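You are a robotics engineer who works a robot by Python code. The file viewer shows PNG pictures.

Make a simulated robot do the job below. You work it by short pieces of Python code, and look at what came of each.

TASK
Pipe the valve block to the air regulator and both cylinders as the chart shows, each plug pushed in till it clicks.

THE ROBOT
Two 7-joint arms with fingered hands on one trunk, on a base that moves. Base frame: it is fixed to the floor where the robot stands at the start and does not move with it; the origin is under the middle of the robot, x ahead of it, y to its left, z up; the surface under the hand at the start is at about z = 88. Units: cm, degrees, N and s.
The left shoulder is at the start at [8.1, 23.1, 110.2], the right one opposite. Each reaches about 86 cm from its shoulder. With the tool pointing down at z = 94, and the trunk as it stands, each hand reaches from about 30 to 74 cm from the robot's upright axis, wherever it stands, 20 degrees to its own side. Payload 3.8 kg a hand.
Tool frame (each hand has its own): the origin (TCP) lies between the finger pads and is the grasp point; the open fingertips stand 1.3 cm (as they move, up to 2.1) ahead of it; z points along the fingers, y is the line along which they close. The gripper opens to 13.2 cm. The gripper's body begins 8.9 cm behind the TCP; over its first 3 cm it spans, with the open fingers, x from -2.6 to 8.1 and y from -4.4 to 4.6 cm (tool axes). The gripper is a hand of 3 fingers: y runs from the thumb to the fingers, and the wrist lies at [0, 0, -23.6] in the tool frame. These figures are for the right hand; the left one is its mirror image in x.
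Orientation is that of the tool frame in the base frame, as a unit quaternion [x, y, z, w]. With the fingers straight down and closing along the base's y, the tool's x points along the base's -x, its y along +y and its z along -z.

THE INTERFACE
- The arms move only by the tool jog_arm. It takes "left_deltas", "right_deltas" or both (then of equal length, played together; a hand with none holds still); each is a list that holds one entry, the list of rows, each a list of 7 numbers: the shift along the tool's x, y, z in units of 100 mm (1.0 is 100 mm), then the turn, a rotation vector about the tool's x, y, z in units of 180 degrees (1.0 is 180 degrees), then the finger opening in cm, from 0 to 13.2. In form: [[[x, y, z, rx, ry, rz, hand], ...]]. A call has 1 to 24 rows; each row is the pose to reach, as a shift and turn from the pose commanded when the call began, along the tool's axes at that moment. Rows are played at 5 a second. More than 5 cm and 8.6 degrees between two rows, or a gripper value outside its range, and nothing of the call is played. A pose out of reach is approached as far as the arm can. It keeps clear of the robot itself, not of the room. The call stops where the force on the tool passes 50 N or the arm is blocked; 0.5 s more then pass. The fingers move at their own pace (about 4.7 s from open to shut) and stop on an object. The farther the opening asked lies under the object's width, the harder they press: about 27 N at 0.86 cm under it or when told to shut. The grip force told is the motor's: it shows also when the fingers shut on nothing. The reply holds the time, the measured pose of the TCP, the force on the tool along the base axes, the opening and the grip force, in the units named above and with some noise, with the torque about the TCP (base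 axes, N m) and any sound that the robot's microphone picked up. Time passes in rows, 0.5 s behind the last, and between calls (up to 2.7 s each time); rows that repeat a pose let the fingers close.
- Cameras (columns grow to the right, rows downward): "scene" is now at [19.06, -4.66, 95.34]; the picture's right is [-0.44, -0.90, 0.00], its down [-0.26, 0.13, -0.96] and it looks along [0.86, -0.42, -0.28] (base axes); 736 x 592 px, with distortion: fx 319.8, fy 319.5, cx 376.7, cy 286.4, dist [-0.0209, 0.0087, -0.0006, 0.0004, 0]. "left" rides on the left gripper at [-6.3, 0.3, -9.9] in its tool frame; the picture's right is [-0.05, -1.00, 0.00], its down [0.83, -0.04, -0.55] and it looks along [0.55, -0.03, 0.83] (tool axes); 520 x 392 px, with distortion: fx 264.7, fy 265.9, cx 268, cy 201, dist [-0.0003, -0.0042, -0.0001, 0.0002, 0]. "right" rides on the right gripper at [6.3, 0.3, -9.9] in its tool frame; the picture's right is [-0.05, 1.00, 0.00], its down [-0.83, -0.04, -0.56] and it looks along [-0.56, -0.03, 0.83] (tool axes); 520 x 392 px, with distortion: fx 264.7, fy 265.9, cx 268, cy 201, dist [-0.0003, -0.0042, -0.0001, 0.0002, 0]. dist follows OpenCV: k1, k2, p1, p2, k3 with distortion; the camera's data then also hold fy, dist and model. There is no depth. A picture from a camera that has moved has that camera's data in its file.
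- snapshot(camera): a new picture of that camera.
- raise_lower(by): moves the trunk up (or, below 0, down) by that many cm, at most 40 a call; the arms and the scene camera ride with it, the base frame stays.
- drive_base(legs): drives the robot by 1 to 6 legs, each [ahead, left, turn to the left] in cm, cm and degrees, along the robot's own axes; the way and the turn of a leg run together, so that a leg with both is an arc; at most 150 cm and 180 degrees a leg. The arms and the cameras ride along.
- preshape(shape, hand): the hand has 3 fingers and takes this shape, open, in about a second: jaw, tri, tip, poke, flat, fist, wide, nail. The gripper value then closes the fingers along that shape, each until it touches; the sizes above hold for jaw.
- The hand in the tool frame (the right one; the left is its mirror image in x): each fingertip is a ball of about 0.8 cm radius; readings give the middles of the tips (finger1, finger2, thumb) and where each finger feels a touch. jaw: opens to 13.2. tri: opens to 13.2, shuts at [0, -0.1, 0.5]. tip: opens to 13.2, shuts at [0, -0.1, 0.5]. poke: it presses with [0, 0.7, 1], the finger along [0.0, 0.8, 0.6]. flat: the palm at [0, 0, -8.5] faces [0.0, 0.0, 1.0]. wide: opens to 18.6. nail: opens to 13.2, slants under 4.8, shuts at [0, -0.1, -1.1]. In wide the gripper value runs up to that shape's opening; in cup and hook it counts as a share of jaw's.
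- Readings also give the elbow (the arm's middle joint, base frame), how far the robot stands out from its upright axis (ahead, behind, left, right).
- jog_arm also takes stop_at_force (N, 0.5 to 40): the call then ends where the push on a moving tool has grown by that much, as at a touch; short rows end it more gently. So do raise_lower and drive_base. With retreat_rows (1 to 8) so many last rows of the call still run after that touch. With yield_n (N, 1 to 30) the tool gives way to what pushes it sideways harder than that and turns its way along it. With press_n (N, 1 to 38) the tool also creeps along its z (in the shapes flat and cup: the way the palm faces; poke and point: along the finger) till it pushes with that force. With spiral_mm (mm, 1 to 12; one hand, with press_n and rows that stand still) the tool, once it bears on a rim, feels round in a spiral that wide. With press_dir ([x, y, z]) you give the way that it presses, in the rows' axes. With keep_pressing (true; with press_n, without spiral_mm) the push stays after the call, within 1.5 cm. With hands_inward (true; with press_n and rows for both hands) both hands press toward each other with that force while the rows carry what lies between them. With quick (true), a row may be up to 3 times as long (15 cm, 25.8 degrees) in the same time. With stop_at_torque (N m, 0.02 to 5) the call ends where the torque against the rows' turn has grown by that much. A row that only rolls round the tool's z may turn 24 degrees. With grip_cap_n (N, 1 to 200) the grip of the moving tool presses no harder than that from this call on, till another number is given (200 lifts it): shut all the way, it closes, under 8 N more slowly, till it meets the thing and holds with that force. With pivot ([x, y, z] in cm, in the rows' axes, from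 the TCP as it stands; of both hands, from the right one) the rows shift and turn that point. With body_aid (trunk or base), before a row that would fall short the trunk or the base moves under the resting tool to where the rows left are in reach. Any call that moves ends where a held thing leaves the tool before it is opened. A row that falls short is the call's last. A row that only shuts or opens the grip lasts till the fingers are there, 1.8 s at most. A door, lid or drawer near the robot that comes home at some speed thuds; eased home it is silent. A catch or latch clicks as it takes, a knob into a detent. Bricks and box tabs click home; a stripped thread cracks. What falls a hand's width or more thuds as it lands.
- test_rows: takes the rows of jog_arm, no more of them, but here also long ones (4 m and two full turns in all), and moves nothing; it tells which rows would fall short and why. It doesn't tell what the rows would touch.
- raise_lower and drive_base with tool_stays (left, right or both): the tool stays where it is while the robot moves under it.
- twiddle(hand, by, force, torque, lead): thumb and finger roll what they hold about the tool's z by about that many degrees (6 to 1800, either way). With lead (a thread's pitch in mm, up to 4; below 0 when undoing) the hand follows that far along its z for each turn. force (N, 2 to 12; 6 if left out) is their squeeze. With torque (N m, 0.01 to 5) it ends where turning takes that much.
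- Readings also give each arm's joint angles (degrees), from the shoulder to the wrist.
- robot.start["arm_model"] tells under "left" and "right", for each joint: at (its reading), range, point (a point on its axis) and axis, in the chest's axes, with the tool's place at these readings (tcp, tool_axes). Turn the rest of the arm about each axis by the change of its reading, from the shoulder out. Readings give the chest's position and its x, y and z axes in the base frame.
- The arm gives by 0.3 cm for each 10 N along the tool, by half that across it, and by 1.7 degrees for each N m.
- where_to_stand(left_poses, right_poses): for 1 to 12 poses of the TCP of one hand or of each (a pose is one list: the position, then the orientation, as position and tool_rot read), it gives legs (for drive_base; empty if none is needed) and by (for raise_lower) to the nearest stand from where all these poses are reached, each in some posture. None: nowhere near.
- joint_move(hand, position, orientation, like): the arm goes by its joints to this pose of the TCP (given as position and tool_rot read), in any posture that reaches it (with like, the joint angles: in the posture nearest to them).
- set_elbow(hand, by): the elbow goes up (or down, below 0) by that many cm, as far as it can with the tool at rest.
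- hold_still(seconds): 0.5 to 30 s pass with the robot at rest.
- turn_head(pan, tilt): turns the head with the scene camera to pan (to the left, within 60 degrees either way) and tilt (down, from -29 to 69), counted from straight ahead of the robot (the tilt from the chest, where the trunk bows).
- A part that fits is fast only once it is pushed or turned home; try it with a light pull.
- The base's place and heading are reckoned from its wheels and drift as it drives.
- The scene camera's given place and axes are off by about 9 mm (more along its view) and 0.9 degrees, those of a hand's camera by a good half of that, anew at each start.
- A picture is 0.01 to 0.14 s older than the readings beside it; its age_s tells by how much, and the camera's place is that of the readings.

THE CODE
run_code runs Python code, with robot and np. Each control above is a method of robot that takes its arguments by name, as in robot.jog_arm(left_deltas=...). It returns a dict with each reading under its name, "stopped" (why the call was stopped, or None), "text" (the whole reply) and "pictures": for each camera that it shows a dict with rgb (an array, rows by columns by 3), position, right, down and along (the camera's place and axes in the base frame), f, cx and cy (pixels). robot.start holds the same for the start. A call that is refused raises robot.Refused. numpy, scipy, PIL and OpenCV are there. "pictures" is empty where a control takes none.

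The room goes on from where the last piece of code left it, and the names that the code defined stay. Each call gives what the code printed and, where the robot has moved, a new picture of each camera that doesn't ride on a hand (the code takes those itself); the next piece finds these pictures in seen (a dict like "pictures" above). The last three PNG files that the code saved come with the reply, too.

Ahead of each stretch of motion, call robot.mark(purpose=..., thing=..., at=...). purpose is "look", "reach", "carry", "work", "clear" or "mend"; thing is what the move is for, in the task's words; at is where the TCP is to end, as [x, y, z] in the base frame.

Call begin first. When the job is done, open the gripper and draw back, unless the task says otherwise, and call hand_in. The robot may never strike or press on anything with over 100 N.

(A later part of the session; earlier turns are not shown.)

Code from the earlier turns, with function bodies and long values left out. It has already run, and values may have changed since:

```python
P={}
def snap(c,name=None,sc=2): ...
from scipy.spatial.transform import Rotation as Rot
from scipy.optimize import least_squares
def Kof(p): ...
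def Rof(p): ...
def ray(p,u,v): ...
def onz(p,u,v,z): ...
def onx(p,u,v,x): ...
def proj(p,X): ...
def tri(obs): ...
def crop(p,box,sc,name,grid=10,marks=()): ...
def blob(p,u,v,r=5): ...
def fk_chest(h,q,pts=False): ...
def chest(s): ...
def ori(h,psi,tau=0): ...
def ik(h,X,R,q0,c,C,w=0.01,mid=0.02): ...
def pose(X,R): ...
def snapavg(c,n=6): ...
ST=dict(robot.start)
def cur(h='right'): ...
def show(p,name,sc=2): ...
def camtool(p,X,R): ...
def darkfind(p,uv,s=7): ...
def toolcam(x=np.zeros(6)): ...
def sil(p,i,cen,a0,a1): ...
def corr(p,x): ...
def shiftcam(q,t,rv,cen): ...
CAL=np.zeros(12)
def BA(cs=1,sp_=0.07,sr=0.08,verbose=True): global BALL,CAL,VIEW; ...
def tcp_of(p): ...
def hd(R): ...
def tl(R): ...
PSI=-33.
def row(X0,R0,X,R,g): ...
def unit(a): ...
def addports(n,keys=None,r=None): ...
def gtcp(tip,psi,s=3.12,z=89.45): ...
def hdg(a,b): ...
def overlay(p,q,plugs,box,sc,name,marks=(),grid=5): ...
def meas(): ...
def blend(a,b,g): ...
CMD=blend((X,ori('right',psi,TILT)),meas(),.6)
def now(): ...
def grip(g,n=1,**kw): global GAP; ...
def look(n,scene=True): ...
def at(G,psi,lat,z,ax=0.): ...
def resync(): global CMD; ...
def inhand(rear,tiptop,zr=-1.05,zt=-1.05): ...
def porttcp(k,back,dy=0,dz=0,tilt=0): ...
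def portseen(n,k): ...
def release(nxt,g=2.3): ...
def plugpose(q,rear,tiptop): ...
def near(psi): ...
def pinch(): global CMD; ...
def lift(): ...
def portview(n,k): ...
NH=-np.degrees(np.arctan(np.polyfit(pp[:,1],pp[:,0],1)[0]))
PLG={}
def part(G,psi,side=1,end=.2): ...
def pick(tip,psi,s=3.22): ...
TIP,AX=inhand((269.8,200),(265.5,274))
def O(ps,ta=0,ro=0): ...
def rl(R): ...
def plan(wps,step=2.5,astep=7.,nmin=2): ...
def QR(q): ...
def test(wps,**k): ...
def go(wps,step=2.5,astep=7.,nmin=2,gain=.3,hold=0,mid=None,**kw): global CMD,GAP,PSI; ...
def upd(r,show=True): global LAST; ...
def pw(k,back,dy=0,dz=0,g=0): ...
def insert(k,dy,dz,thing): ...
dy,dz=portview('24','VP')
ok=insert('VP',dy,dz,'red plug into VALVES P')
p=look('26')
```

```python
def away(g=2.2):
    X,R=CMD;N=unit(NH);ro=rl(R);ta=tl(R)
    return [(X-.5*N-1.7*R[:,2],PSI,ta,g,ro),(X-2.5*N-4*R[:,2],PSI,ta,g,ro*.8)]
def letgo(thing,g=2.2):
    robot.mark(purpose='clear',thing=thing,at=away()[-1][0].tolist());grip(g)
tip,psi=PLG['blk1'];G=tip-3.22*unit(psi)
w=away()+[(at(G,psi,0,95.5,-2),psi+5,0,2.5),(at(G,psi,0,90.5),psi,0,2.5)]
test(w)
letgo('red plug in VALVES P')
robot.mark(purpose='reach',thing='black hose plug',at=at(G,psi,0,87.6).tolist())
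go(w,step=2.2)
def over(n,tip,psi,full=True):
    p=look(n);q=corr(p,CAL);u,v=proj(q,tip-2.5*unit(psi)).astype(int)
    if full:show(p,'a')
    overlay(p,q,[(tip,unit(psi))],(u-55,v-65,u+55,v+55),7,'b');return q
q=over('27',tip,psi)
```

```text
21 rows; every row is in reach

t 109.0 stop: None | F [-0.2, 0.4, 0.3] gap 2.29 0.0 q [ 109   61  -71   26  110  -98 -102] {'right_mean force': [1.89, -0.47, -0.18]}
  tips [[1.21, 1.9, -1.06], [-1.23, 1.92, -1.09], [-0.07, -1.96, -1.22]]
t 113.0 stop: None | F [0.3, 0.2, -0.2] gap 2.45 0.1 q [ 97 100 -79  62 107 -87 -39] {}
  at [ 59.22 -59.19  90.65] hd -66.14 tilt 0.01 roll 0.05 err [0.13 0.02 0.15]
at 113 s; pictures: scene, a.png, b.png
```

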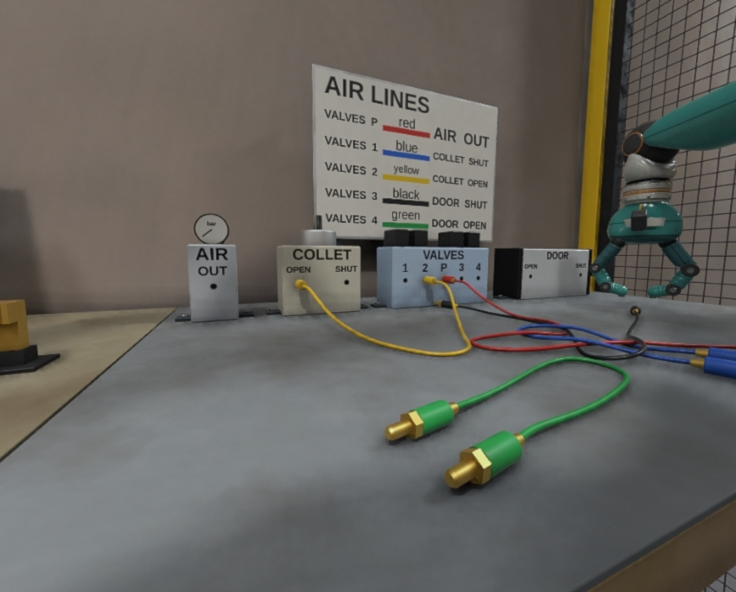

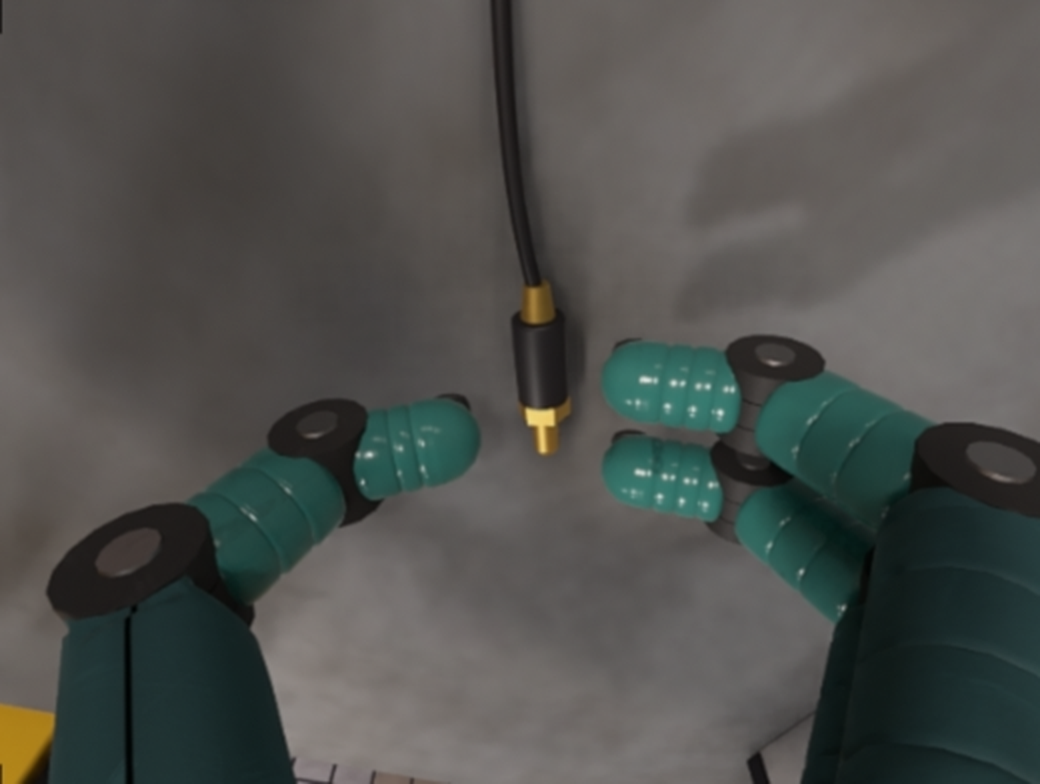

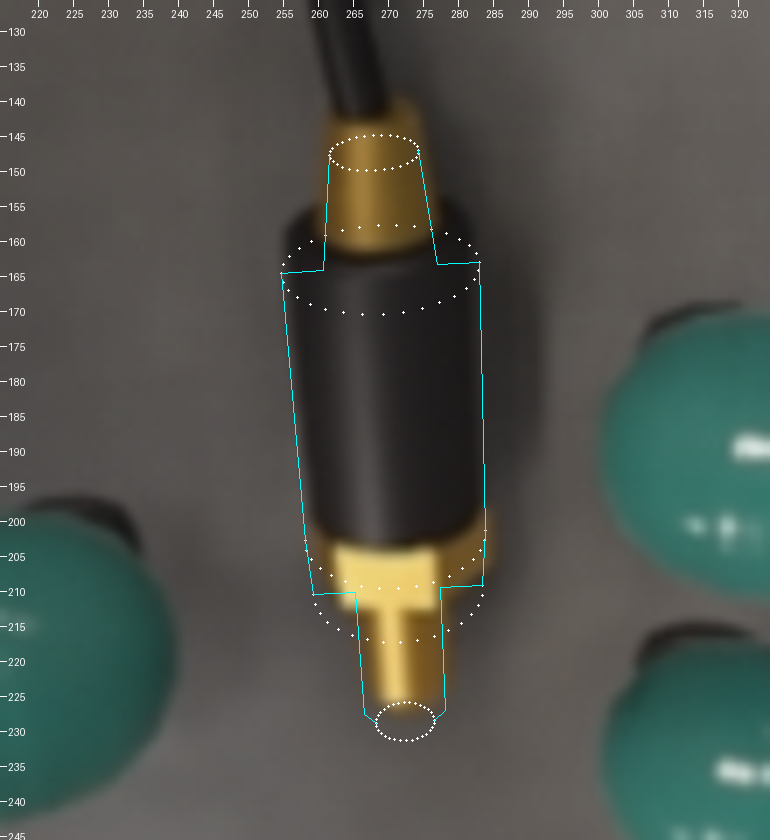

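```python
tip,psi=plugpose(q,(268.5,158.5),(272.8,227))
if pick(tip,psi):
    robot.mark(purpose='carry',thing='black hose, lifted off the red and blue ones',at=[55,8,99])
    lift()
p=look('28',False);overlay(p,toolcam(CAL),[(TIP,AX)],(220,165,320,285),7,'a')
XL,RL=cur('left')
for d in([-3,24,0],[-2,20,0],[-5,26,-3]):
    print(d,robot.test_rows(left_deltas=[[row(XL,RL,XL+np.array(d)*t,RL,13.2) for t in np.linspace(.125,1,8)]])['text'])
```

```text
len 4.06 psi -65.5 tip [ 60.31 -61.87  88.7 ]
t 114.7 stop: None | F [0.9, 0.1, 1.7] gap 2.48 0.0 q [ 93 100 -80  64 108 -82 -39] {'right_touch': [[1.28, 1.9, -0.3], [-1.12, 1.71, -0.32], [0.0, -2.05, -0.31]]}
  at [ 59.06 -58.84  87.7 ] hd -65.52 tilt 0.09 roll 0.23 err [-0.01  0.06  0.1 ]
t 116.4 stop: None | F [0.9, -0.8, 3.3] gap 0.97 5.1 q [ 93 100 -80  64 108 -82 -39] {'right_mean force': [0.43, 0.43, 2.58], 'right_touch': [[0.84, 0.75, -0.88], [-1.11, 0.72, -0.76], [-0.12, -0.83, -0.95]]}
  tips [[1.25, 1.13, -1.1], [-1.22, 1.19, -1.14], [-0.04, -1.43, -1.29]]
t 117.3 stop: None | F [0.3, -1.0, 0.7] gap 0.91 5.0 q [ 94 100 -80  64 108 -83 -39] {'right_touch': [[0.86, 0.63, -1.11], [-1.06, 0.46, -1.07], [-0.09, -0.64, -1.11]]}
  at [ 59.17 -59.03  88.5 ] hd -65.50 tilt 0.12 roll 0.20 err [ 0.11 -0.15 -0.09]
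t 118.6 stop: None | F [0.5, -0.1, 0.0] gap 0.65 20.0 q [ 95 101 -79  64 107 -85 -39] {'right_touch': [[1.04, 0.56, -1.14], [-1.15, 0.53, -1.13], [-0.1, -0.66, -1.13]]}
  at [ 59.11 -58.91  89.79] hd -65.50 tilt 0.15 roll 0.25 err [0.01 0.02 0.04]
[-3, 24, 0] left hand would fall short: row 8 (row 8: joint 1, 6 at its end (1 is at the shoulder); short by 3.2 cm and 0.0 degrees; another posture of the arm reaches the last pose; with body_aid the robot looks for a place from which the rows are in reach)
left fingertips at the last pose, as now bent (base frame): [[47.4, 36.4, 122.5], [45.0, 36.4, 122.5], [46.3, 21.5, 122.7]]
[-2, 20, 0] every row is in reach
left fingertips at the last pose, as now bent (base frame): [[48.4, 32.4, 122.5], [46.0, 32.4, 122.5], [47.3, 17.5, 122.7]]
[-5, 26, -3] left hand would fall short: row 8 (row 8: joint 1, 6 at its end (1 is at the shoulder); short by 1.6 cm and 0.0 degrees; another posture of the arm reaches the last pose; with body_aid the robot looks for a place from which the rows are in reach)
left fingertips at the last pose, as now bent (base frame): [[45.4, 38.4, 119.5], [43.0, 38.4, 119.5], [44.3, 23.5, 119.7]]
at 119 s; pictures: scene, a.png
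```

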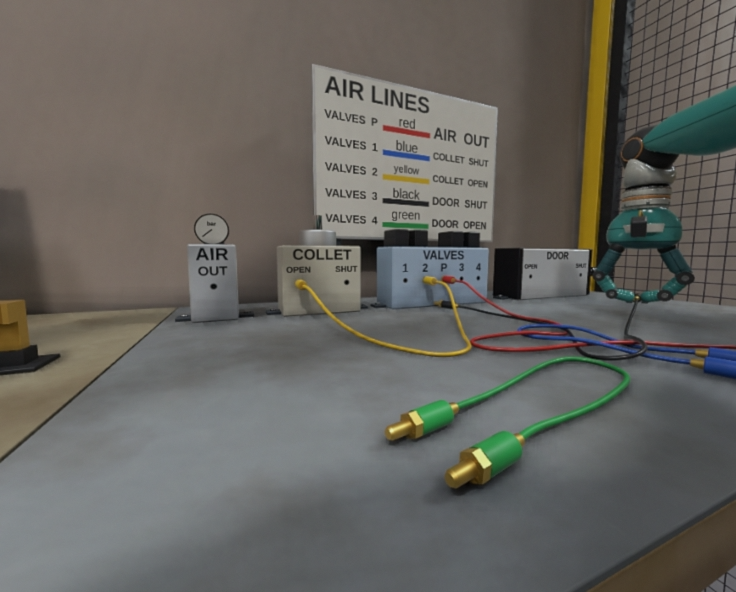

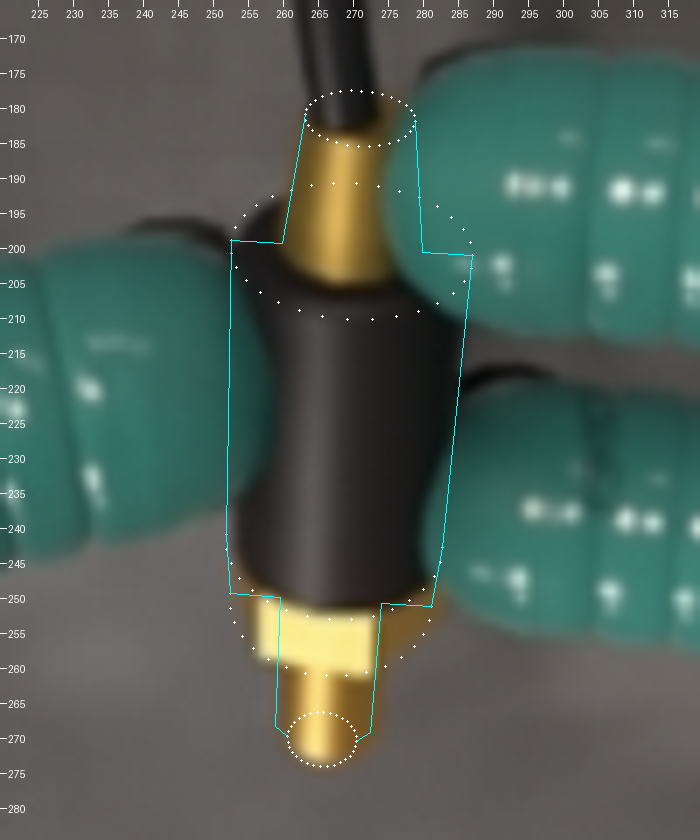

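```python
w=[([54,-51,102],-55,0,0),([47,-37,110],-25,0,0),([47,-23,109],5,0,0)]
Q=plan(w,2.6,7);print(len(Q))
d=np.array([-3,23,-7.]);ts=(1-np.cos(np.linspace(0,np.pi,len(Q)+1)[1:]))/2
Lr=[row(XL,RL,XL+d*t,RL,13.2) for t in ts];Rr=[row(*CMD,q[:3],QR(q),0.) for q in Q]
t=robot.test_rows(left_deltas=[Lr],right_deltas=[Rr])['text'];print(t)
if t.startswith('every row'):
    r=upd(robot.jog_arm(left_deltas=[Lr],right_deltas=[Rr]));PSI=5.
    CMD=blend((Q[-1][:3],QR(Q[-1])),meas(),1 if r['stopped'] else .4);print(CMD[0],r['left_position'],r['left_elbow'])
```

```text
20
every row is in reach
left fingertips at the last pose, as now bent (base frame): [[47.4, 35.4, 115.5], [45.0, 35.4, 115.5], [46.3, 20.5, 115.7]]
right fingertips at the last pose, as now bent (base frame): [[45.8, -22.1, 110.1], [48.1, -21.8, 110.1], [47.2, -24.3, 110.2]]
t 123.7 stop: None | F [-0.8, -0.3, 0.1] gap 0.62 19.8 q [ 29 134  24 115 139 -91 -52] {'right_touch': [[1.05, 0.41, -1.14], [-1.15, 0.46, -1.13], [-0.12, -0.67, -1.11]], "left joints allow a turn about the tool's z of": [150.0, -190.0]}
[ 47.04 -22.99 108.98] [46.29, 28.01, 116.17] [36.03, 51.98, 124.96]
at 124 s; pictures: scene
```

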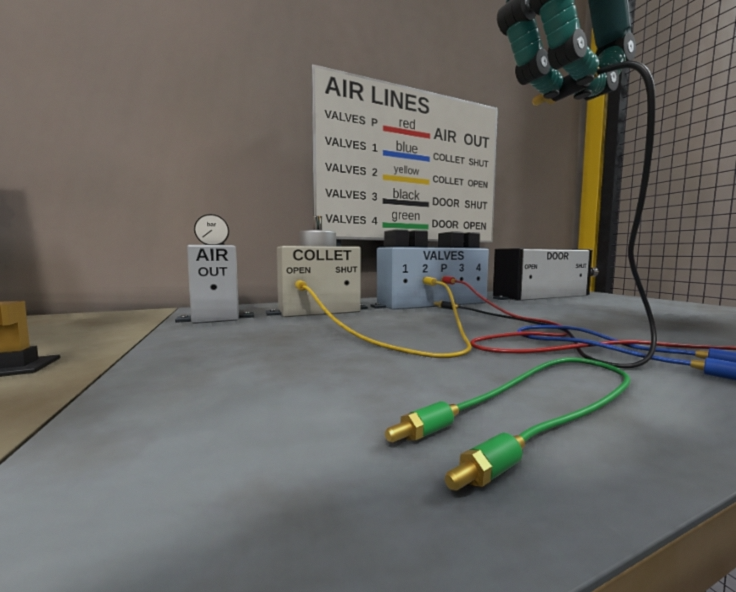

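```python
p=look('29');show(p,'a');crop(P['s29'],(380,220,736,400),4,'b')
```

```text
at 124 s; pictures: a.png, b.png
```

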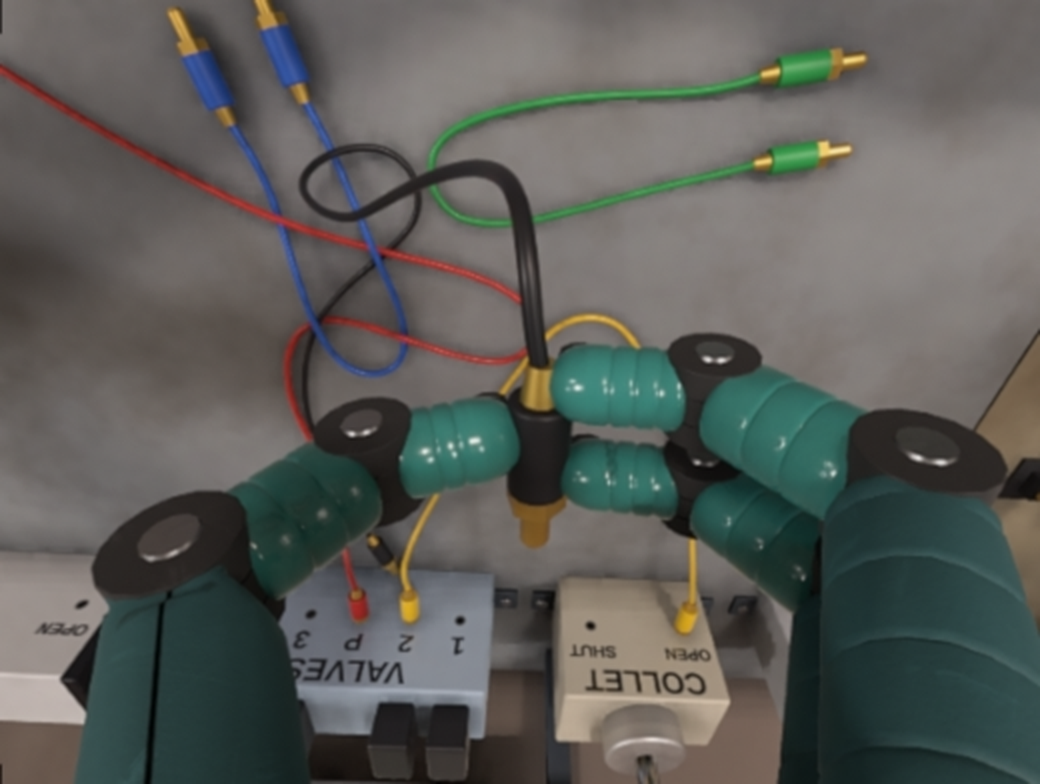

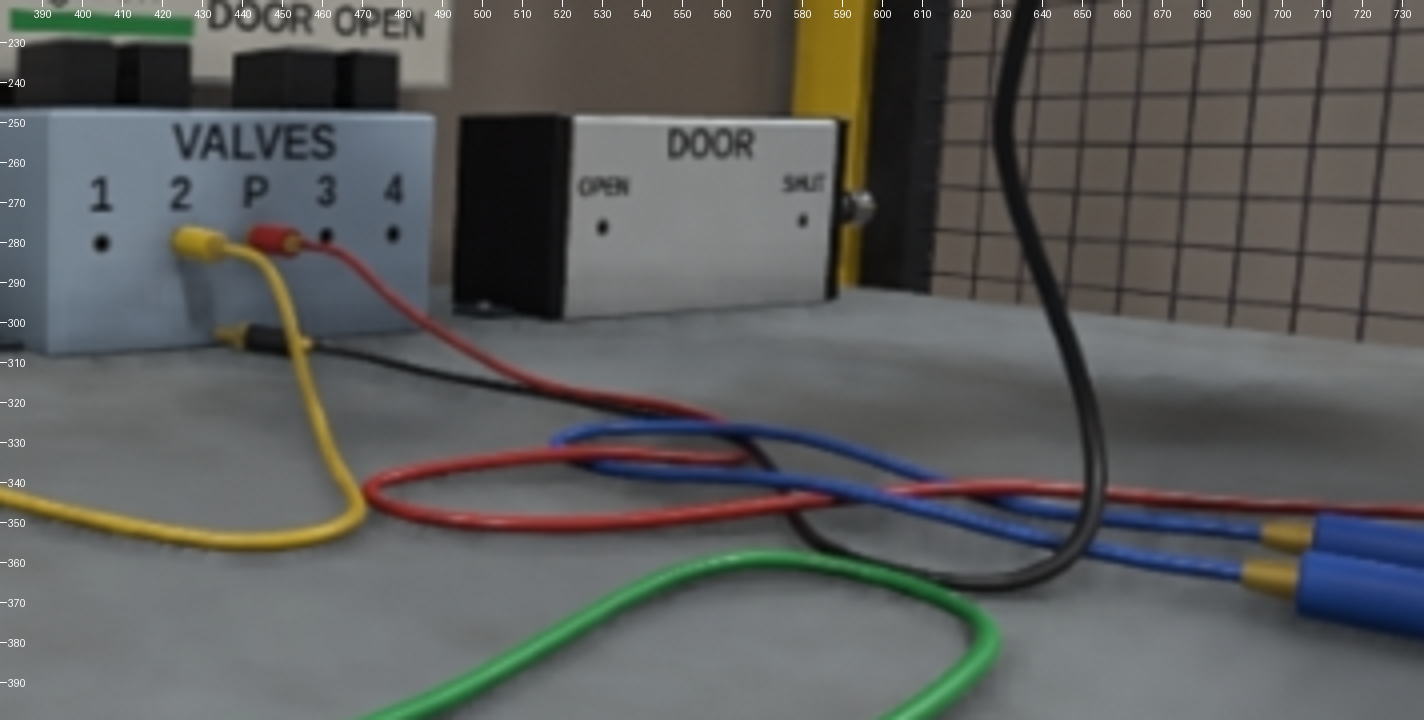

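```python
print(ST['right_elbow'])
w=[([48,-8,106],35,0,0),([51,3,102],55,0,0),([53,11,100],60,0,0)]
test(w,step=1.6)
```

```text
[23.9, -41.67, 129.77]
24 rows; right hand would fall short: row 12, 13, 14, 15, 16, 17, 18, 19, 20, 21, 22, 23, 24 (row 12: joint 2 at its end (1 is at the shoulder); short by 1.7 cm and 3.0 degrees; another posture of the arm reaches the last pose; with body_aid the robot looks for a place from which the rows are in reach)
at 124 s; pictures: scene
```

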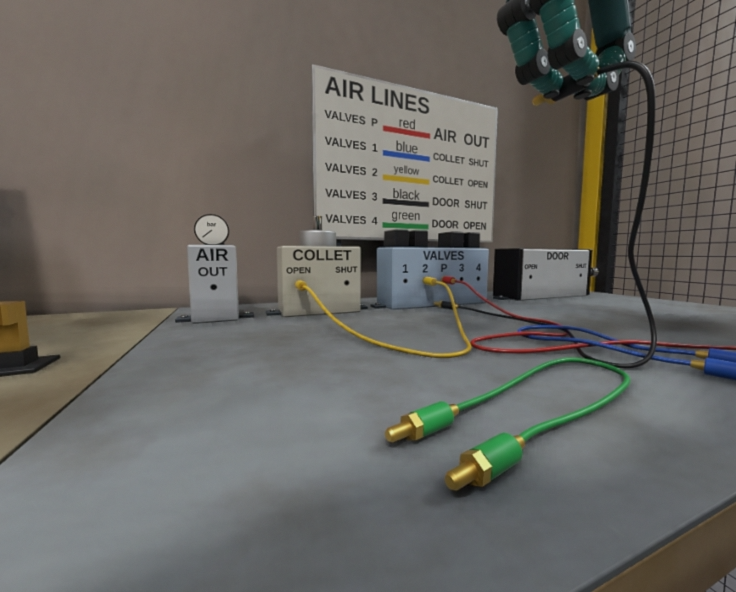

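```python
c,C=chest(ST);q0=np.array(ST['right_joint angles'])
for X,ps in(([48,-8,106],35),([50,-3,104],45),([50,-12,106],30)):
    q1=ik('right',X,O(ps),[140,65,-75,110,115,-100,-50],c,C,w=0.002);print(X,q1)
    for t in np.linspace(0,1,9):
        x,R=fk_chest('right',q0+t*(q1[0]-q0));x=c+C@x;R=C@R
        print('  ',x.round(1),'hd %.0f tilt %.0f roll %.0f'%(hd(R),tl(R),rl(R)),'hose %.1f'%np.linalg.norm(x-[51.5,-32,87]))
```

```text
[48, -8, 106] (array([137. ,  71.4, -71. , 121.5, 124.3, -97.4, -40.7]), 0.0, 0.0)
   [ 47.  -22.8 109. ] hd 5 tilt 0 roll 0 hose 24.2
   [ 47.1 -25.  109. ] hd 1 tilt 3 roll 7 hose 23.5
   [ 47.5 -25.5 108.2] hd 0 tilt 3 roll 13 hose 22.6
   [ 48.3 -24.2 107.2] hd 3 tilt 3 roll 18 hose 21.8
   [ 49.  -21.5 106.3] hd 7 tilt 3 roll 21 hose 22.1
   [ 49.4 -17.8 105.8] hd 14 tilt 3 roll 21 hose 23.7
   [ 49.3 -13.9 105.7] hd 22 tilt 2 roll 17 hose 26.1
   [ 48.7 -10.5 105.8] hd 29 tilt 1 roll 10 hose 28.7
   [ 48.  -8. 106.] hd 35 tilt -0 roll 0 hose 30.8
[50, -3, 104] (array([136.4,  61.7, -73.9, 116.3, 120. , -94.1, -48.1]), 0.0, 0.0)
   [ 47.  -22.8 109. ] hd 5 tilt 0 roll 0 hose 24.2
   [ 47.7 -25.2 108.9] hd 2 tilt 3 roll 8 hose 23.2
   [ 48.7 -25.5 107.8] hd 1 tilt 4 roll 15 hose 21.9
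   [ 50.  -23.7 106.4] hd 5 tilt 4 roll 21 hose 21.1
   [ 51.2 -20.1 105.3] hd 11 tilt 4 roll 24 hose 21.8
   [ 51.8 -15.4 104.7] hd 19 tilt 4 roll 24 hose 24.3
   [ 51.6 -10.4 104.4] hd 28 tilt 4 roll 19 hose 27.7
   [ 50.8  -6.  104.2] hd 38 tilt 3 roll 11 hose 31.1
   [ 50.  -3. 104.] hd 45 tilt 0 roll 0 hose 33.6
[50, -12, 106] (array([136. ,  77.7, -72.9, 120. , 122.9, -99. , -43.9]), 0.0, 0.0)
   [ 47.  -22.8 109. ] hd 5 tilt 0 roll 0 hose 24.2
   [ 47.1 -25.3 109.1] hd 1 tilt 3 roll 6 hose 23.5
   [ 47.5 -26.3 108.3] hd -0 tilt 3 roll 11 hose 22.5
   [ 48.2 -25.6 107.2] hd 1 tilt 3 roll 16 hose 21.5
   [ 49.1 -23.5 106.2] hd 6 tilt 3 roll 18 hose 21.2
   [ 49.8 -20.6 105.6] hd 11 tilt 2 roll 18 hose 21.9
   [ 50.1 -17.2 105.4] hd 18 tilt 2 roll 15 hose 23.6
   [ 50.1 -14.2 105.5] hd 25 tilt 1 roll 9 hose 25.7
   [ 50. -12. 106.] hd 30 tilt 0 roll 0 hose 27.7
at 124 s; pictures: none, as the robot has not moved
```

```python
def jmove(X,ps,like,ro=0):
    global CMD,PSI
    R=O(ps,0,ro);r=upd(robot.joint_move(hand='right',position=[float(a) for a in X],orientation=[float(a) for a in Rot.from_matrix(R).as_quat()],like=[float(a) for a in like]))
    PSI=float(ps);CMD=blend((np.array(X,float),R),meas(),1 if r['stopped'] else .5);print(CMD[0]);return r
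jmove([50,-3,104],45,[136,62,-74,116,120,-94,-48])
test([([53,10,100],60,0,0)],step=1.2)
p=look('30');show(p,'a')
```

```text
Traceback (most recent call last):
  File "code46", line 6, in <module>
    jmove([50,-3,104],45,[136,62,-74,116,120,-94,-48])
    ~~~~~^^^^^^^^^^^^^^^^^^^^^^^^^^^^^^^^^^^^^^^^^^^^^
  File "code46", line 4, in jmove
    R=O(ps,0,ro);r=upd(robot.joint_move(hand='right',position=[float(a) for a in X],orientation=[float(a) for a in Rot.from_matrix(R).as_quat()],like=[float(a) for a in like]))
                       ~~~~~~~~~~~~~~~~^^^^^^^^^^^^^^^^^^^^^^^^^^^^^^^^^^^^^^^^^^^^^^^^^^^^^^^^^^^^^^^^^^^^^^^^^^^^^^^^^^^^^^^^^^^^^^^^^^^^^^^^^^^^^^^^^^^^^^^^^^^^^^^^^^^^^^^^
Refused: it found no way there; nothing moved
at 124 s; pictures: scene
```

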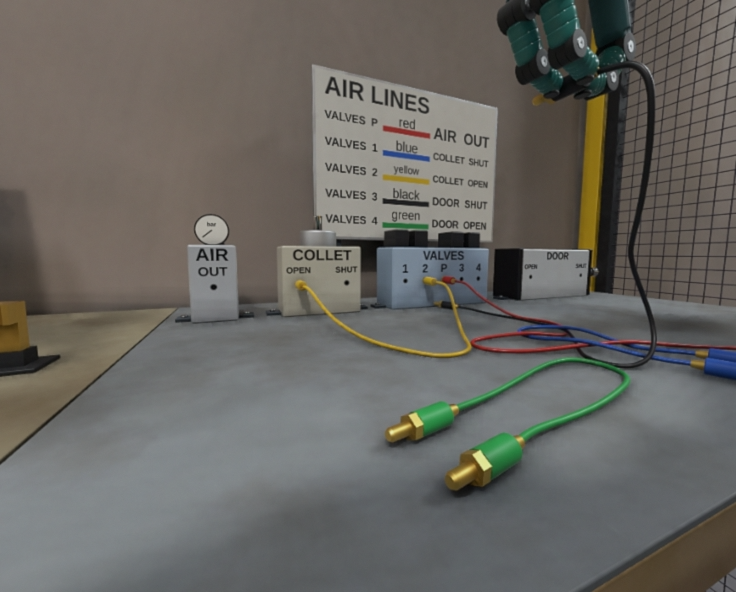

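```python
for X,ps in(([50,-12,106],30),([50,-18,107],20),([50,-23,108],10)):
    q1=ik('right',X,O(ps),[125,85,-65,115,125,-95,-45],c,C,w=0.01)[0];print(X,q1)
    try: jmove(X,ps,q1);break
    except robot.Refused as e: print(e)
print(ST['right_joint angles'],ST['right_elbow'])
```

```text
[50, -12, 106] [134.4  77.4 -70.9 120.  122.5 -99.8 -43.4]
it found no way there; nothing moved
[50, -18, 107] [ 133.    87.3  -69.9  119.9  123.  -103.7  -42.5]
it found no way there; nothing moved
[50, -23, 108] [ 131.4   94.5  -68.5  117.9  122.5 -107.5  -41. ]
it found no way there; nothing moved
[29.3, 134.5, 24.0, 115.3, 139.2, -90.6, -52.2] [23.9, -41.67, 129.77]
at 124 s; pictures: scene
```

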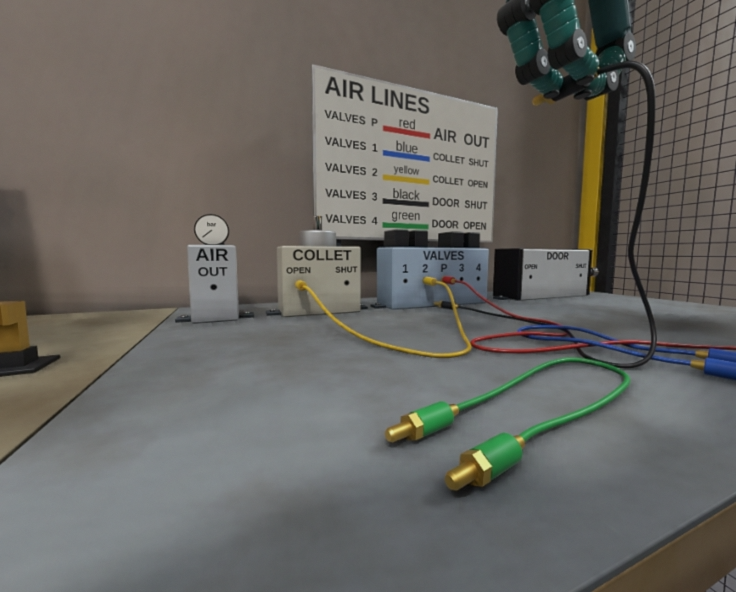

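```python
def selfmotion(X,R,q0,n=60,sg=1):
    q=np.array(q0,float);Xc=C.T@(np.array(X)-c);Rc=C.T@R;prev=None;out=[]
    for i in range(n):
        for k in range(4):
            x,r,PP,A=fk_chest('right',q,True);J=np.vstack([np.cross(A,x-PP).T/30,A.T])
            q+=np.degrees(np.linalg.pinv(J)@np.r_[(Xc-x)/30,Rot.from_matrix(Rc@r.T).as_rotvec()])
        out.append((q.copy(),c+C@PP[3]));v=np.linalg.svd(J)[2][-1]
        v*=np.sign(v[0])*sg if prev is None else np.sign(v@prev);prev=v;q+=v*5
    return out
for q,e in selfmotion(CMD[0],CMD[1],q0,48)[::3]:print(q.round(),e.round(1))
print()
for q,e in selfmotion(CMD[0],CMD[1],q0,24,-1)[::3]:print(q.round(),e.round(1))
```

```text
[ 29. 134.  24. 115. 139. -91. -52.] [ 23.8 -41.7 129.9]
[ 34. 141.  15. 116. 143. -86. -58.] [ 22.1 -39.5 132.2]
[ 37. 148.   7. 116. 149. -82. -65.] [ 20.5 -36.6 134.5]
[ 38. 157.   1. 116. 155. -77. -73.] [ 19.1 -33.1 136.5]
[ 38. 165.  -5. 116. 162. -74. -81.] [ 18.3 -29.2 138. ]
[ 36. 173. -10. 116. 169. -72. -90.] [ 17.9 -25.1 139. ]
[ 34. 180. -15. 116. 177. -71. -99.] [ 18.  -20.9 139.5]
[  32.  188.  -20.  115.  184.  -71. -108.] [ 18.6 -16.9 139.4]
[  29.  195.  -25.  115.  192.  -72. -116.] [ 19.6 -12.9 138.9]
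[  25.  202.  -31.  115.  199.  -75. -125.] [ 21.   -9.2 137.8]
[  20.  208.  -37.  115.  206.  -78. -133.] [ 22.8  -5.9 136.3]
[  14.  214.  -44.  114.  212.  -82. -140.] [ 24.9  -3.  134.3]
[   8.  220.  -51.  114.  218.  -87. -147.] [ 27.2  -0.6 132. ]
[   1.  224.  -60.  114.  223.  -92. -153.] [ 29.6   1.1 129.5]
[  -7.  227.  -68.  114.  227.  -97. -158.] [ 32.    2.2 126.8]
[ -15.  229.  -78.  113.  231. -103. -163.] [ 34.3   2.7 124.1]

[ 29. 134.  24. 115. 139. -91. -52.] [ 23.8 -41.7 129.9]
[ 22. 130.  34. 115. 136. -95. -48.] [ 25.3 -43.1 128. ]
[ 14. 127.  45. 114. 133. -98. -45.] [ 26.5 -43.9 126.5]
[   4.  125.   56.  114.  131. -100.  -43.] [ 27.5 -44.5 125.3]
[  -5.  123.   67.  114.  130. -102.  -41.] [ 28.3 -44.8 124.3]
[ -15.  123.   78.  113.  128. -104.  -40.] [ 29.  -45.1 123.5]
[ -25.  123.   89.  113.  126. -106.  -38.] [ 29.7 -45.2 122.6]
[ -35.  123.   99.  113.  125. -108.  -37.] [ 30.3 -45.3 121.8]
at 124 s; pictures: none, as the robot has not moved
```

```python
q1=ik('right',[50,-3,104],O(45),[130,65,-70,115,120,-95,-45],c,C,w=0.01)[0]
qm=(q0+q1)/2
def fkw(q):
    x,R=fk_chest('right',q);return c+C@x,C@R
s=least_squares(lambda v:Rot.from_matrix(fkw(np.r_[qm[:4],v])[1]@O(20).T).as_rotvec(),qm[4:]);qm[4:]=s.x
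def tiltmax(a,b): return max(np.degrees(np.arccos(-fkw(a+t*(b-a))[1][2,2].clip(-1,1))) for t in np.linspace(0,1,11))
Xm=fkw(qm)[0];print(qm,Xm,tiltmax(q0,qm),tiltmax(qm,q1))
try:
    jmove(Xm,20,qm);jmove([50,-3,104],45,q1)
except robot.Refused as e: print(e)
```

```text
[  82.4    98.    -24.35  115.8   113.21 -111.02  -61.7 ] [ 51.37 -29.88 103.2 ] 3.77108641785795 7.625278867454632
it found no way there; nothing moved
at 124 s; pictures: scene
```

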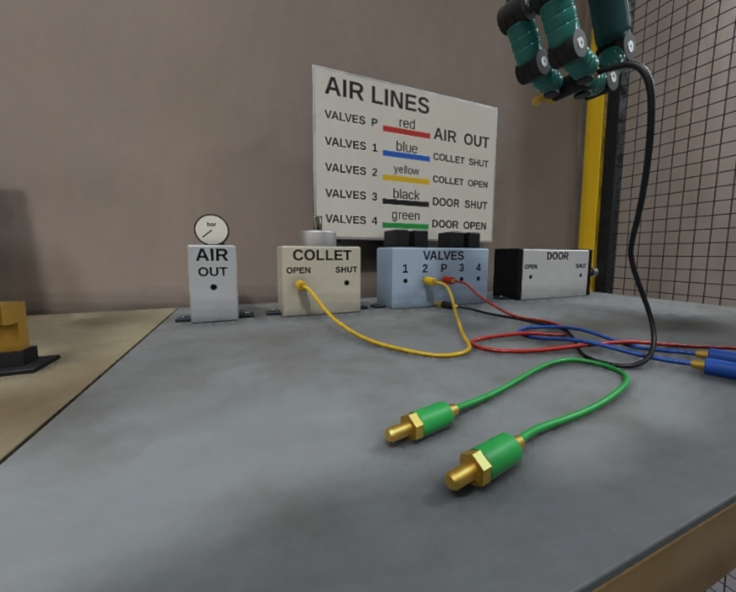

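```python
tail=[([53,-15,103],30,0,0),([52,-3,103],45,0,0),([53,10,100],60,0,0)]
for X in([52,-31,102],[57,-28,102],[60,-25,103],[56,-35,100],[60,-35,102],[55,-24,98]):
    print(X,end=' ');test([(X,10,0,0)]+tail,step=2.5)
```

```text
[52, -31, 102] 23 rows; right hand would fall short: row 15, 16, 17, 18, 19, 20, 21, 22, 23 (row 15: joint 2 at its end (1 is at the shoulder); short by 1.6 cm and 2.0 degrees; another posture of the arm reaches the last pose; with body_aid the robot looks for a place from which the rows are in reach)

[57, -28, 102] 22 rows; right hand would fall short: row 14, 15, 16, 17, 18, 19, 20, 21, 22 (row 14: joint 2 at its end (1 is at the shoulder); short by 0.8 cm and 1.0 degrees; another posture of the arm reaches the last pose; with body_aid the robot looks for a place from which the rows are in reach)

[60, -25, 103] 23 rows; right hand would fall short: row 15, 16, 17, 18, 19, 20, 21, 22, 23 (row 15: joint 2 at its end (1 is at the shoulder); short by 1.7 cm and 2.0 degrees; another posture of the arm reaches the last pose; with body_aid the robot looks for a place from which the rows are in reach)

[56, -35, 100] 29 rows; right hand would fall short: row 18, 19, 20, 21, 22, 23, 24 (row 18: joint 2 at its end (1 is at the shoulder); short by 4.9 cm and 6.0 degrees; another posture of the arm reaches the last pose; with body_aid the robot looks for a place from which the rows are in reach)

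[60, -35, 102] 31 rows; right hand would fall short: row 17, 18, 19, 20, 21, 22, 23, 24 (row 17: joint 2 at its end (1 is at the shoulder); short by 0.8 cm and 1.0 degrees; another posture of the arm reaches the last pose; with body_aid the robot looks for a place from which the rows are in reach)

[55, -24, 98] 21 rows; right hand would fall short: row 13, 14, 15, 16, 17, 18, 19, 20, 21 (row 13: joint 2 at its end (1 is at the shoulder); short by 0.7 cm and 1.0 degrees; another posture of the arm reaches the last pose; with body_aid the robot looks for a place from which the rows are in reach)
at 124 s; pictures: scene
```

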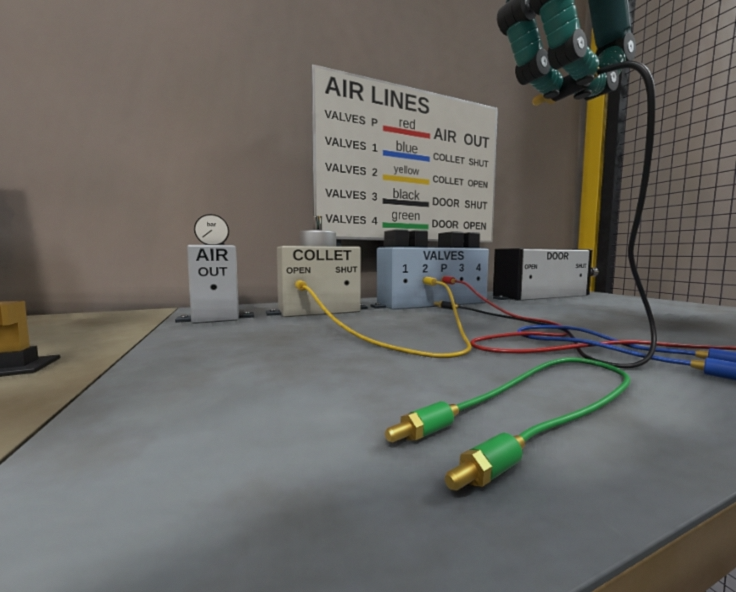

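```python
def track(q,X0,R0,X1,R1,n=12):
    q=np.array(q,float)
    for t in np.linspace(0,1,n+1)[1:]:
        X,R=blend((X0,R0),(np.array(X1,float),R1),t);Xc=C.T@(X-c);Rc=C.T@R
        for k in range(3):
            x,r,PP,A=fk_chest('right',q,True);J=np.vstack([np.cross(A,x-PP).T/30,A.T])
            q+=np.degrees(np.linalg.pinv(J)@np.r_[(Xc-x)/30,Rot.from_matrix(Rc@r.T).as_rotvec()])
    return q
for X in([51,-30,103],[47,-30,107],[47,-34,108],[50,-38,104]):
    q=track(q0,*CMD,X,O(10));print(X,q.round())
    for sg in(1,-1):
        for qq,e in selfmotion(X,O(10),q,60 if sg>0 else 13,sg)[::6]:print('  ',sg,qq.round(),e.round(1))
```

```text
[51, -30, 103] [ 25. 125.  17. 113. 126. -89. -65.]
   1 [ 25. 125.  17. 113. 126. -89. -65.] [ 25.3 -45.3 125.3]
   1 [ 31. 139.   0. 113. 136. -77. -75.] [ 23.4 -40.7 131. ]
   1 [ 29. 155. -10. 113. 151. -67. -89.] [ 22.8 -33.8 135.8]
   1 [  24.  169.  -18.  113.  168.  -61. -106.] [ 23.7 -26.5 138.3]
   1 [  18.  183.  -27.  112.  185.  -61. -123.] [ 25.8 -19.4 138.7]
   1 [  10.  195.  -36.  112.  203.  -64. -140.] [ 28.8 -12.8 137. ]
   1 [  -0.  206.  -48.  111.  218.  -73. -155.] [ 32.7  -7.3 133.4]
   1 [ -14.  214.  -62.  111.  231.  -84. -166.] [ 37.   -3.6 127.9]
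   1 [ -29.  219.  -78.  110.  242.  -97. -175.] [ 40.9  -2.3 121.6]
   1 [ -46.  220.  -96.  110.  251. -111. -181.] [ 44.1  -3.3 114.9]
   -1 [ 25. 125.  17. 113. 126. -89. -65.] [ 25.3 -45.3 125.3]
   -1 [  8. 119.  39. 112. 121. -96. -61.] [ 26.6 -46.7 122.3]
   -1 [-12. 116.  60. 111. 118. -98. -59.] [ 27.2 -47.2 120.8]
[47, -30, 107] [  40.  117.   16.  116.  126. -103.  -58.]
   1 [  40.  117.   16.  116.  126. -103.  -58.] [ 24.3 -47.5 122.1]
   1 [ 48. 130.  -1. 116. 133. -92. -67.] [ 21.  -44.4 127.5]
   1 [ 45. 148. -10. 116. 145. -80. -81.] [ 18.3 -38.1 133.6]
   1 [ 39. 164. -18. 116. 159. -71. -97.] [ 17.9 -30.3 137.6]
   1 [  32.  178.  -26.  115.  175.  -67. -115.] [ 19.4 -22.4 139.4]
   1 [  23.  191.  -35.  115.  191.  -68. -132.] [ 22.5 -15.1 139. ]
   1 [  13.  203.  -46.  114.  206.  -73. -149.] [ 26.7  -8.8 136.6]
   1 [  -1.  212.  -60.  114.  219.  -82. -163.] [ 31.8  -4.3 132.3]
   1 [ -16.  218.  -75.  113.  230.  -94. -174.] [ 36.9  -2.1 126.8]
   1 [ -33.  220.  -92.  113.  239. -107. -184.] [ 41.5  -2.4 120.6]
   -1 [  40.  117.   16.  116.  126. -103.  -58.] [ 24.3 -47.5 122.1]
   -1 [  20.  114.   38.  115.  124. -106.  -55.] [ 25.3 -48.  120.6]
   -1 [  -1.  113.   60.  114.  123. -108.  -55.] [ 25.6 -48.1 120.1]
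[47, -34, 108] [  46.  106.   18.  112.  120. -117.  -58.]
   1 [  46.  106.   18.  112.  120. -117.  -58.] [ 26.1 -49.4 116.8]
   1 [  64.   92.   11.  113.  116. -130.  -50.] [ 31.  -49.2 111.4]
   1 [  73.   74.   16.  113.  114. -148.  -37.] [ 37.9 -45.9 105.7]
   1 [  80.   60.   22.  114.  121. -163.  -19.] [ 43.3 -40.9 102.8]
   1 [  84.   53.   26.  114.  138. -169.    3.] [ 45.8 -37.8 102. ]
   1 [  86.   49.   27.  114.  157. -172.   25.] [ 47.  -36.  101.8]
   1 [  87.   47.   29.  114.  177. -172.   47.] [ 47.8 -34.7 101.7]
   1 [  89.   44.   30.  114.  197. -172.   69.] [ 48.5 -33.4 101.8]
   1 [  91.   41.   32.  114.  217. -170.   91.] [ 49.4 -31.7 101.9]
   1 [  94.   36.   35.  115.  235. -165.  114.] [ 50.7 -28.7 102.4]
   -1 [  46.  106.   18.  112.  120. -117.  -58.] [ 26.1 -49.4 116.8]
   -1 [  24.  108.   37.  110.  120. -114.  -60.] [ 25.1 -49.1 118. ]
   -1 [   3.  109.   58.  109.  120. -114.  -61.] [ 24.8 -49.  118.4]
[50, -38, 104] [  40.   99.   19.  107.  109. -117.  -66.]
   1 [  40.   99.   19.  107.  109. -117.  -66.] [ 26.8 -50.1 113.1]
   1 [  55.   84.   18.  108.  101. -134.  -61.] [ 31.9 -49.  106.5]
   1 [  66.   67.   23.  109.   91. -153.  -57.] [ 38.2 -44.8 101. ]
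   1 [  74.   53.   29.  110.   75. -170.  -63.] [ 43.4 -39.4  98.5]
   1 [  77.   49.   32.  110.   54. -175.  -82.] [ 45.1 -37.2  98.1]
   1 [  79.   47.   33.  110.   32. -176. -102.] [ 45.6 -36.3  98.1]
   1 [  79.   46.   33.  110.   10. -177. -123.] [ 46.  -35.8  98.1]
   1 [  80.   45.   34.  110.  -11. -177. -144.] [ 46.3 -35.3  98.1]
   1 [  81.   44.   35.  110.  -33. -176. -164.] [ 46.7 -34.7  98.1]
   1 [  82.   42.   36.  110.  -55. -175. -185.] [ 47.2 -33.8  98.1]
   -1 [  40.   99.   19.  107.  109. -117.  -66.] [ 26.8 -50.1 113.1]
   -1 [  18.  106.   36.  106.  112. -111.  -69.] [ 25.  -49.7 116.2]
   -1 [  -4.  107.   56.  105.  112. -108.  -70.] [ 24.4 -49.5 117.2]
at 124 s; pictures: none, as the robot has not moved
```

```python
import time,itertools
def ok_path(wps,step=2.6,astep=7):
    Q=plan(wps,step,astep);i=np.unique(np.linspace(0,len(Q)-1,min(24,len(Q))).round().astype(int))
    t=robot.test_rows(right_deltas=[[row(*CMD,q[:3],QR(q),float(np.clip(q[5],0,13.2))) for q in Q[i]]])['text']
    return t.startswith('every row'),len(Q),t[:130]
t0=time.time()
for v1,v2 in[(([43,-56,96],-20,0,0),([57,-45,96],0,0,0)),
 (([42,-45,99],0,0,0),([55,-38,98],10,0,0)),
 (([42,-38,101],5,0,0),([54,-33,99],10,0,0)),
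 (([47,-32,105],5,20,0,25),([54,-27,103],15,0,0,25)),
 (([47,-28,105],5,25,0,25),([54,-22,103],15,5,0,30)),
 (([44,-35,103],5,15,0,30),([54,-28,102],15,0,0,35))]:
    print(v1,v2,ok_path([v1,v2]+tail),round(time.time()-t0))
```

```text
([43, -56, 96], -20, 0, 0) ([57, -45, 96], 0, 0, 0) (True, 58, 'every row is in reach\nright fingertips at the last pose, as now bent (base frame): [[51.4, 9.5, 101.1], [52.5, 11.6, 101.1], [54.0') 1
([42, -45, 99], 0, 0, 0) ([55, -38, 98], 10, 0, 0) (True, 43, 'every row is in reach\nright fingertips at the last pose, as now bent (base frame): [[51.4, 9.5, 101.1], [52.5, 11.6, 101.1], [54.0') 2
([42, -38, 101], 5, 0, 0) ([54, -33, 99], 10, 0, 0) (True, 32, 'every row is in reach\nright fingertips at the last pose, as now bent (base frame): [[51.4, 9.5, 101.1], [52.5, 11.6, 101.1], [54.0') 2
([47, -32, 105], 5, 20, 0, 25) ([54, -27, 103], 15, 0, 0, 25) (True, 28, 'every row is in reach\nright fingertips at the last pose, as now bent (base frame): [[51.4, 9.5, 101.1], [52.5, 11.6, 101.1], [54.0') 2
([47, -28, 105], 5, 25, 0, 25) ([54, -22, 103], 15, 5, 0, 30) (True, 30, 'every row is in reach\nright fingertips at the last pose, as now bent (base frame): [[51.4, 9.5, 101.1], [52.5, 11.6, 101.1], [54.0') 2
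([44, -35, 103], 5, 15, 0, 30) ([54, -28, 102], 15, 0, 0, 35) (True, 32, 'every row is in reach\nright fingertips at the last pose, as now bent (base frame): [[51.4, 9.5, 101.1], [52.5, 11.6, 101.1], [54.0') 3
at 124 s; pictures: scene
```

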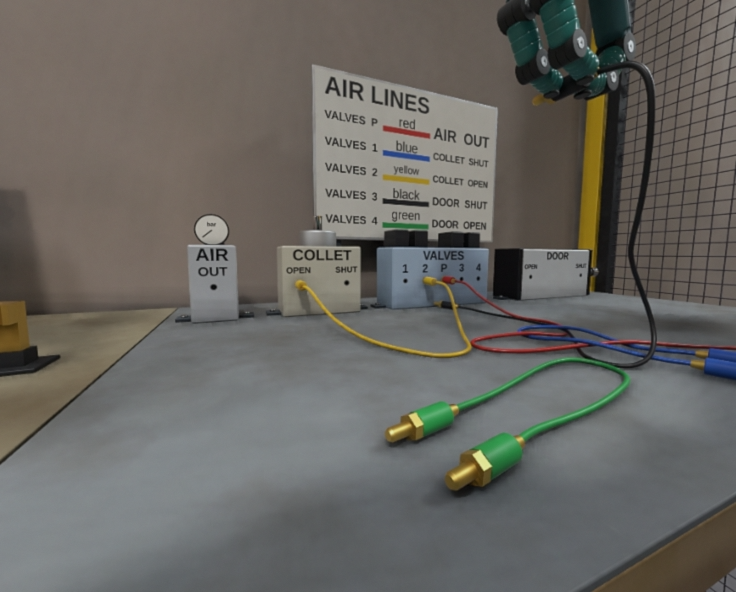

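```python
w=[([47,-32,105],5,20,0,25),([54,-27,103],15,0,0,25),([53,-15,103],30,0,0),([51,-2,103],45,0,0)]
print(ok_path(w))
go(w,step=2.6,astep=7)
```

```text
(True, 22, 'every row is in reach\nright fingertips at the last pose, as now bent (base frame): [[49.4, -2.1, 104.1], [51.0, -0.4, 104.1], [51.')
t 128.8 stop: None | F [-0.8, 0.6, 0.0] gap 0.62 19.9 q [ 126   56  -63  115  114 -101  -44] {'right_touch': [[1.05, 0.53, -1.09], [-1.09, 0.6, -1.14], [-0.1, -0.74, -1.18]]}
  at [ 50.79  -2.05 103.02] hd 44.98 tilt -0.03 roll 0.09 err [-0.21 -0.05  0.02]
at 129 s; pictures: scene
```

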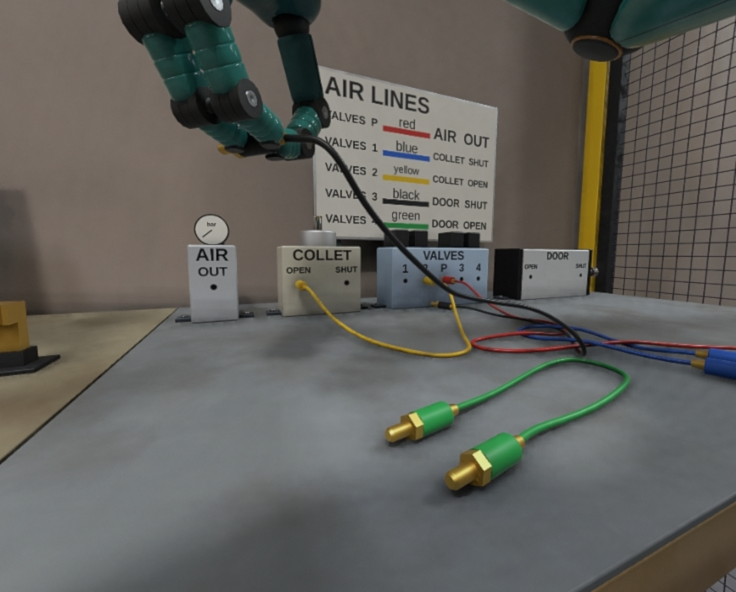

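```python
p=look('30');show(P['s30'],'a')
```

```text
at 129 s; pictures: a.png
```

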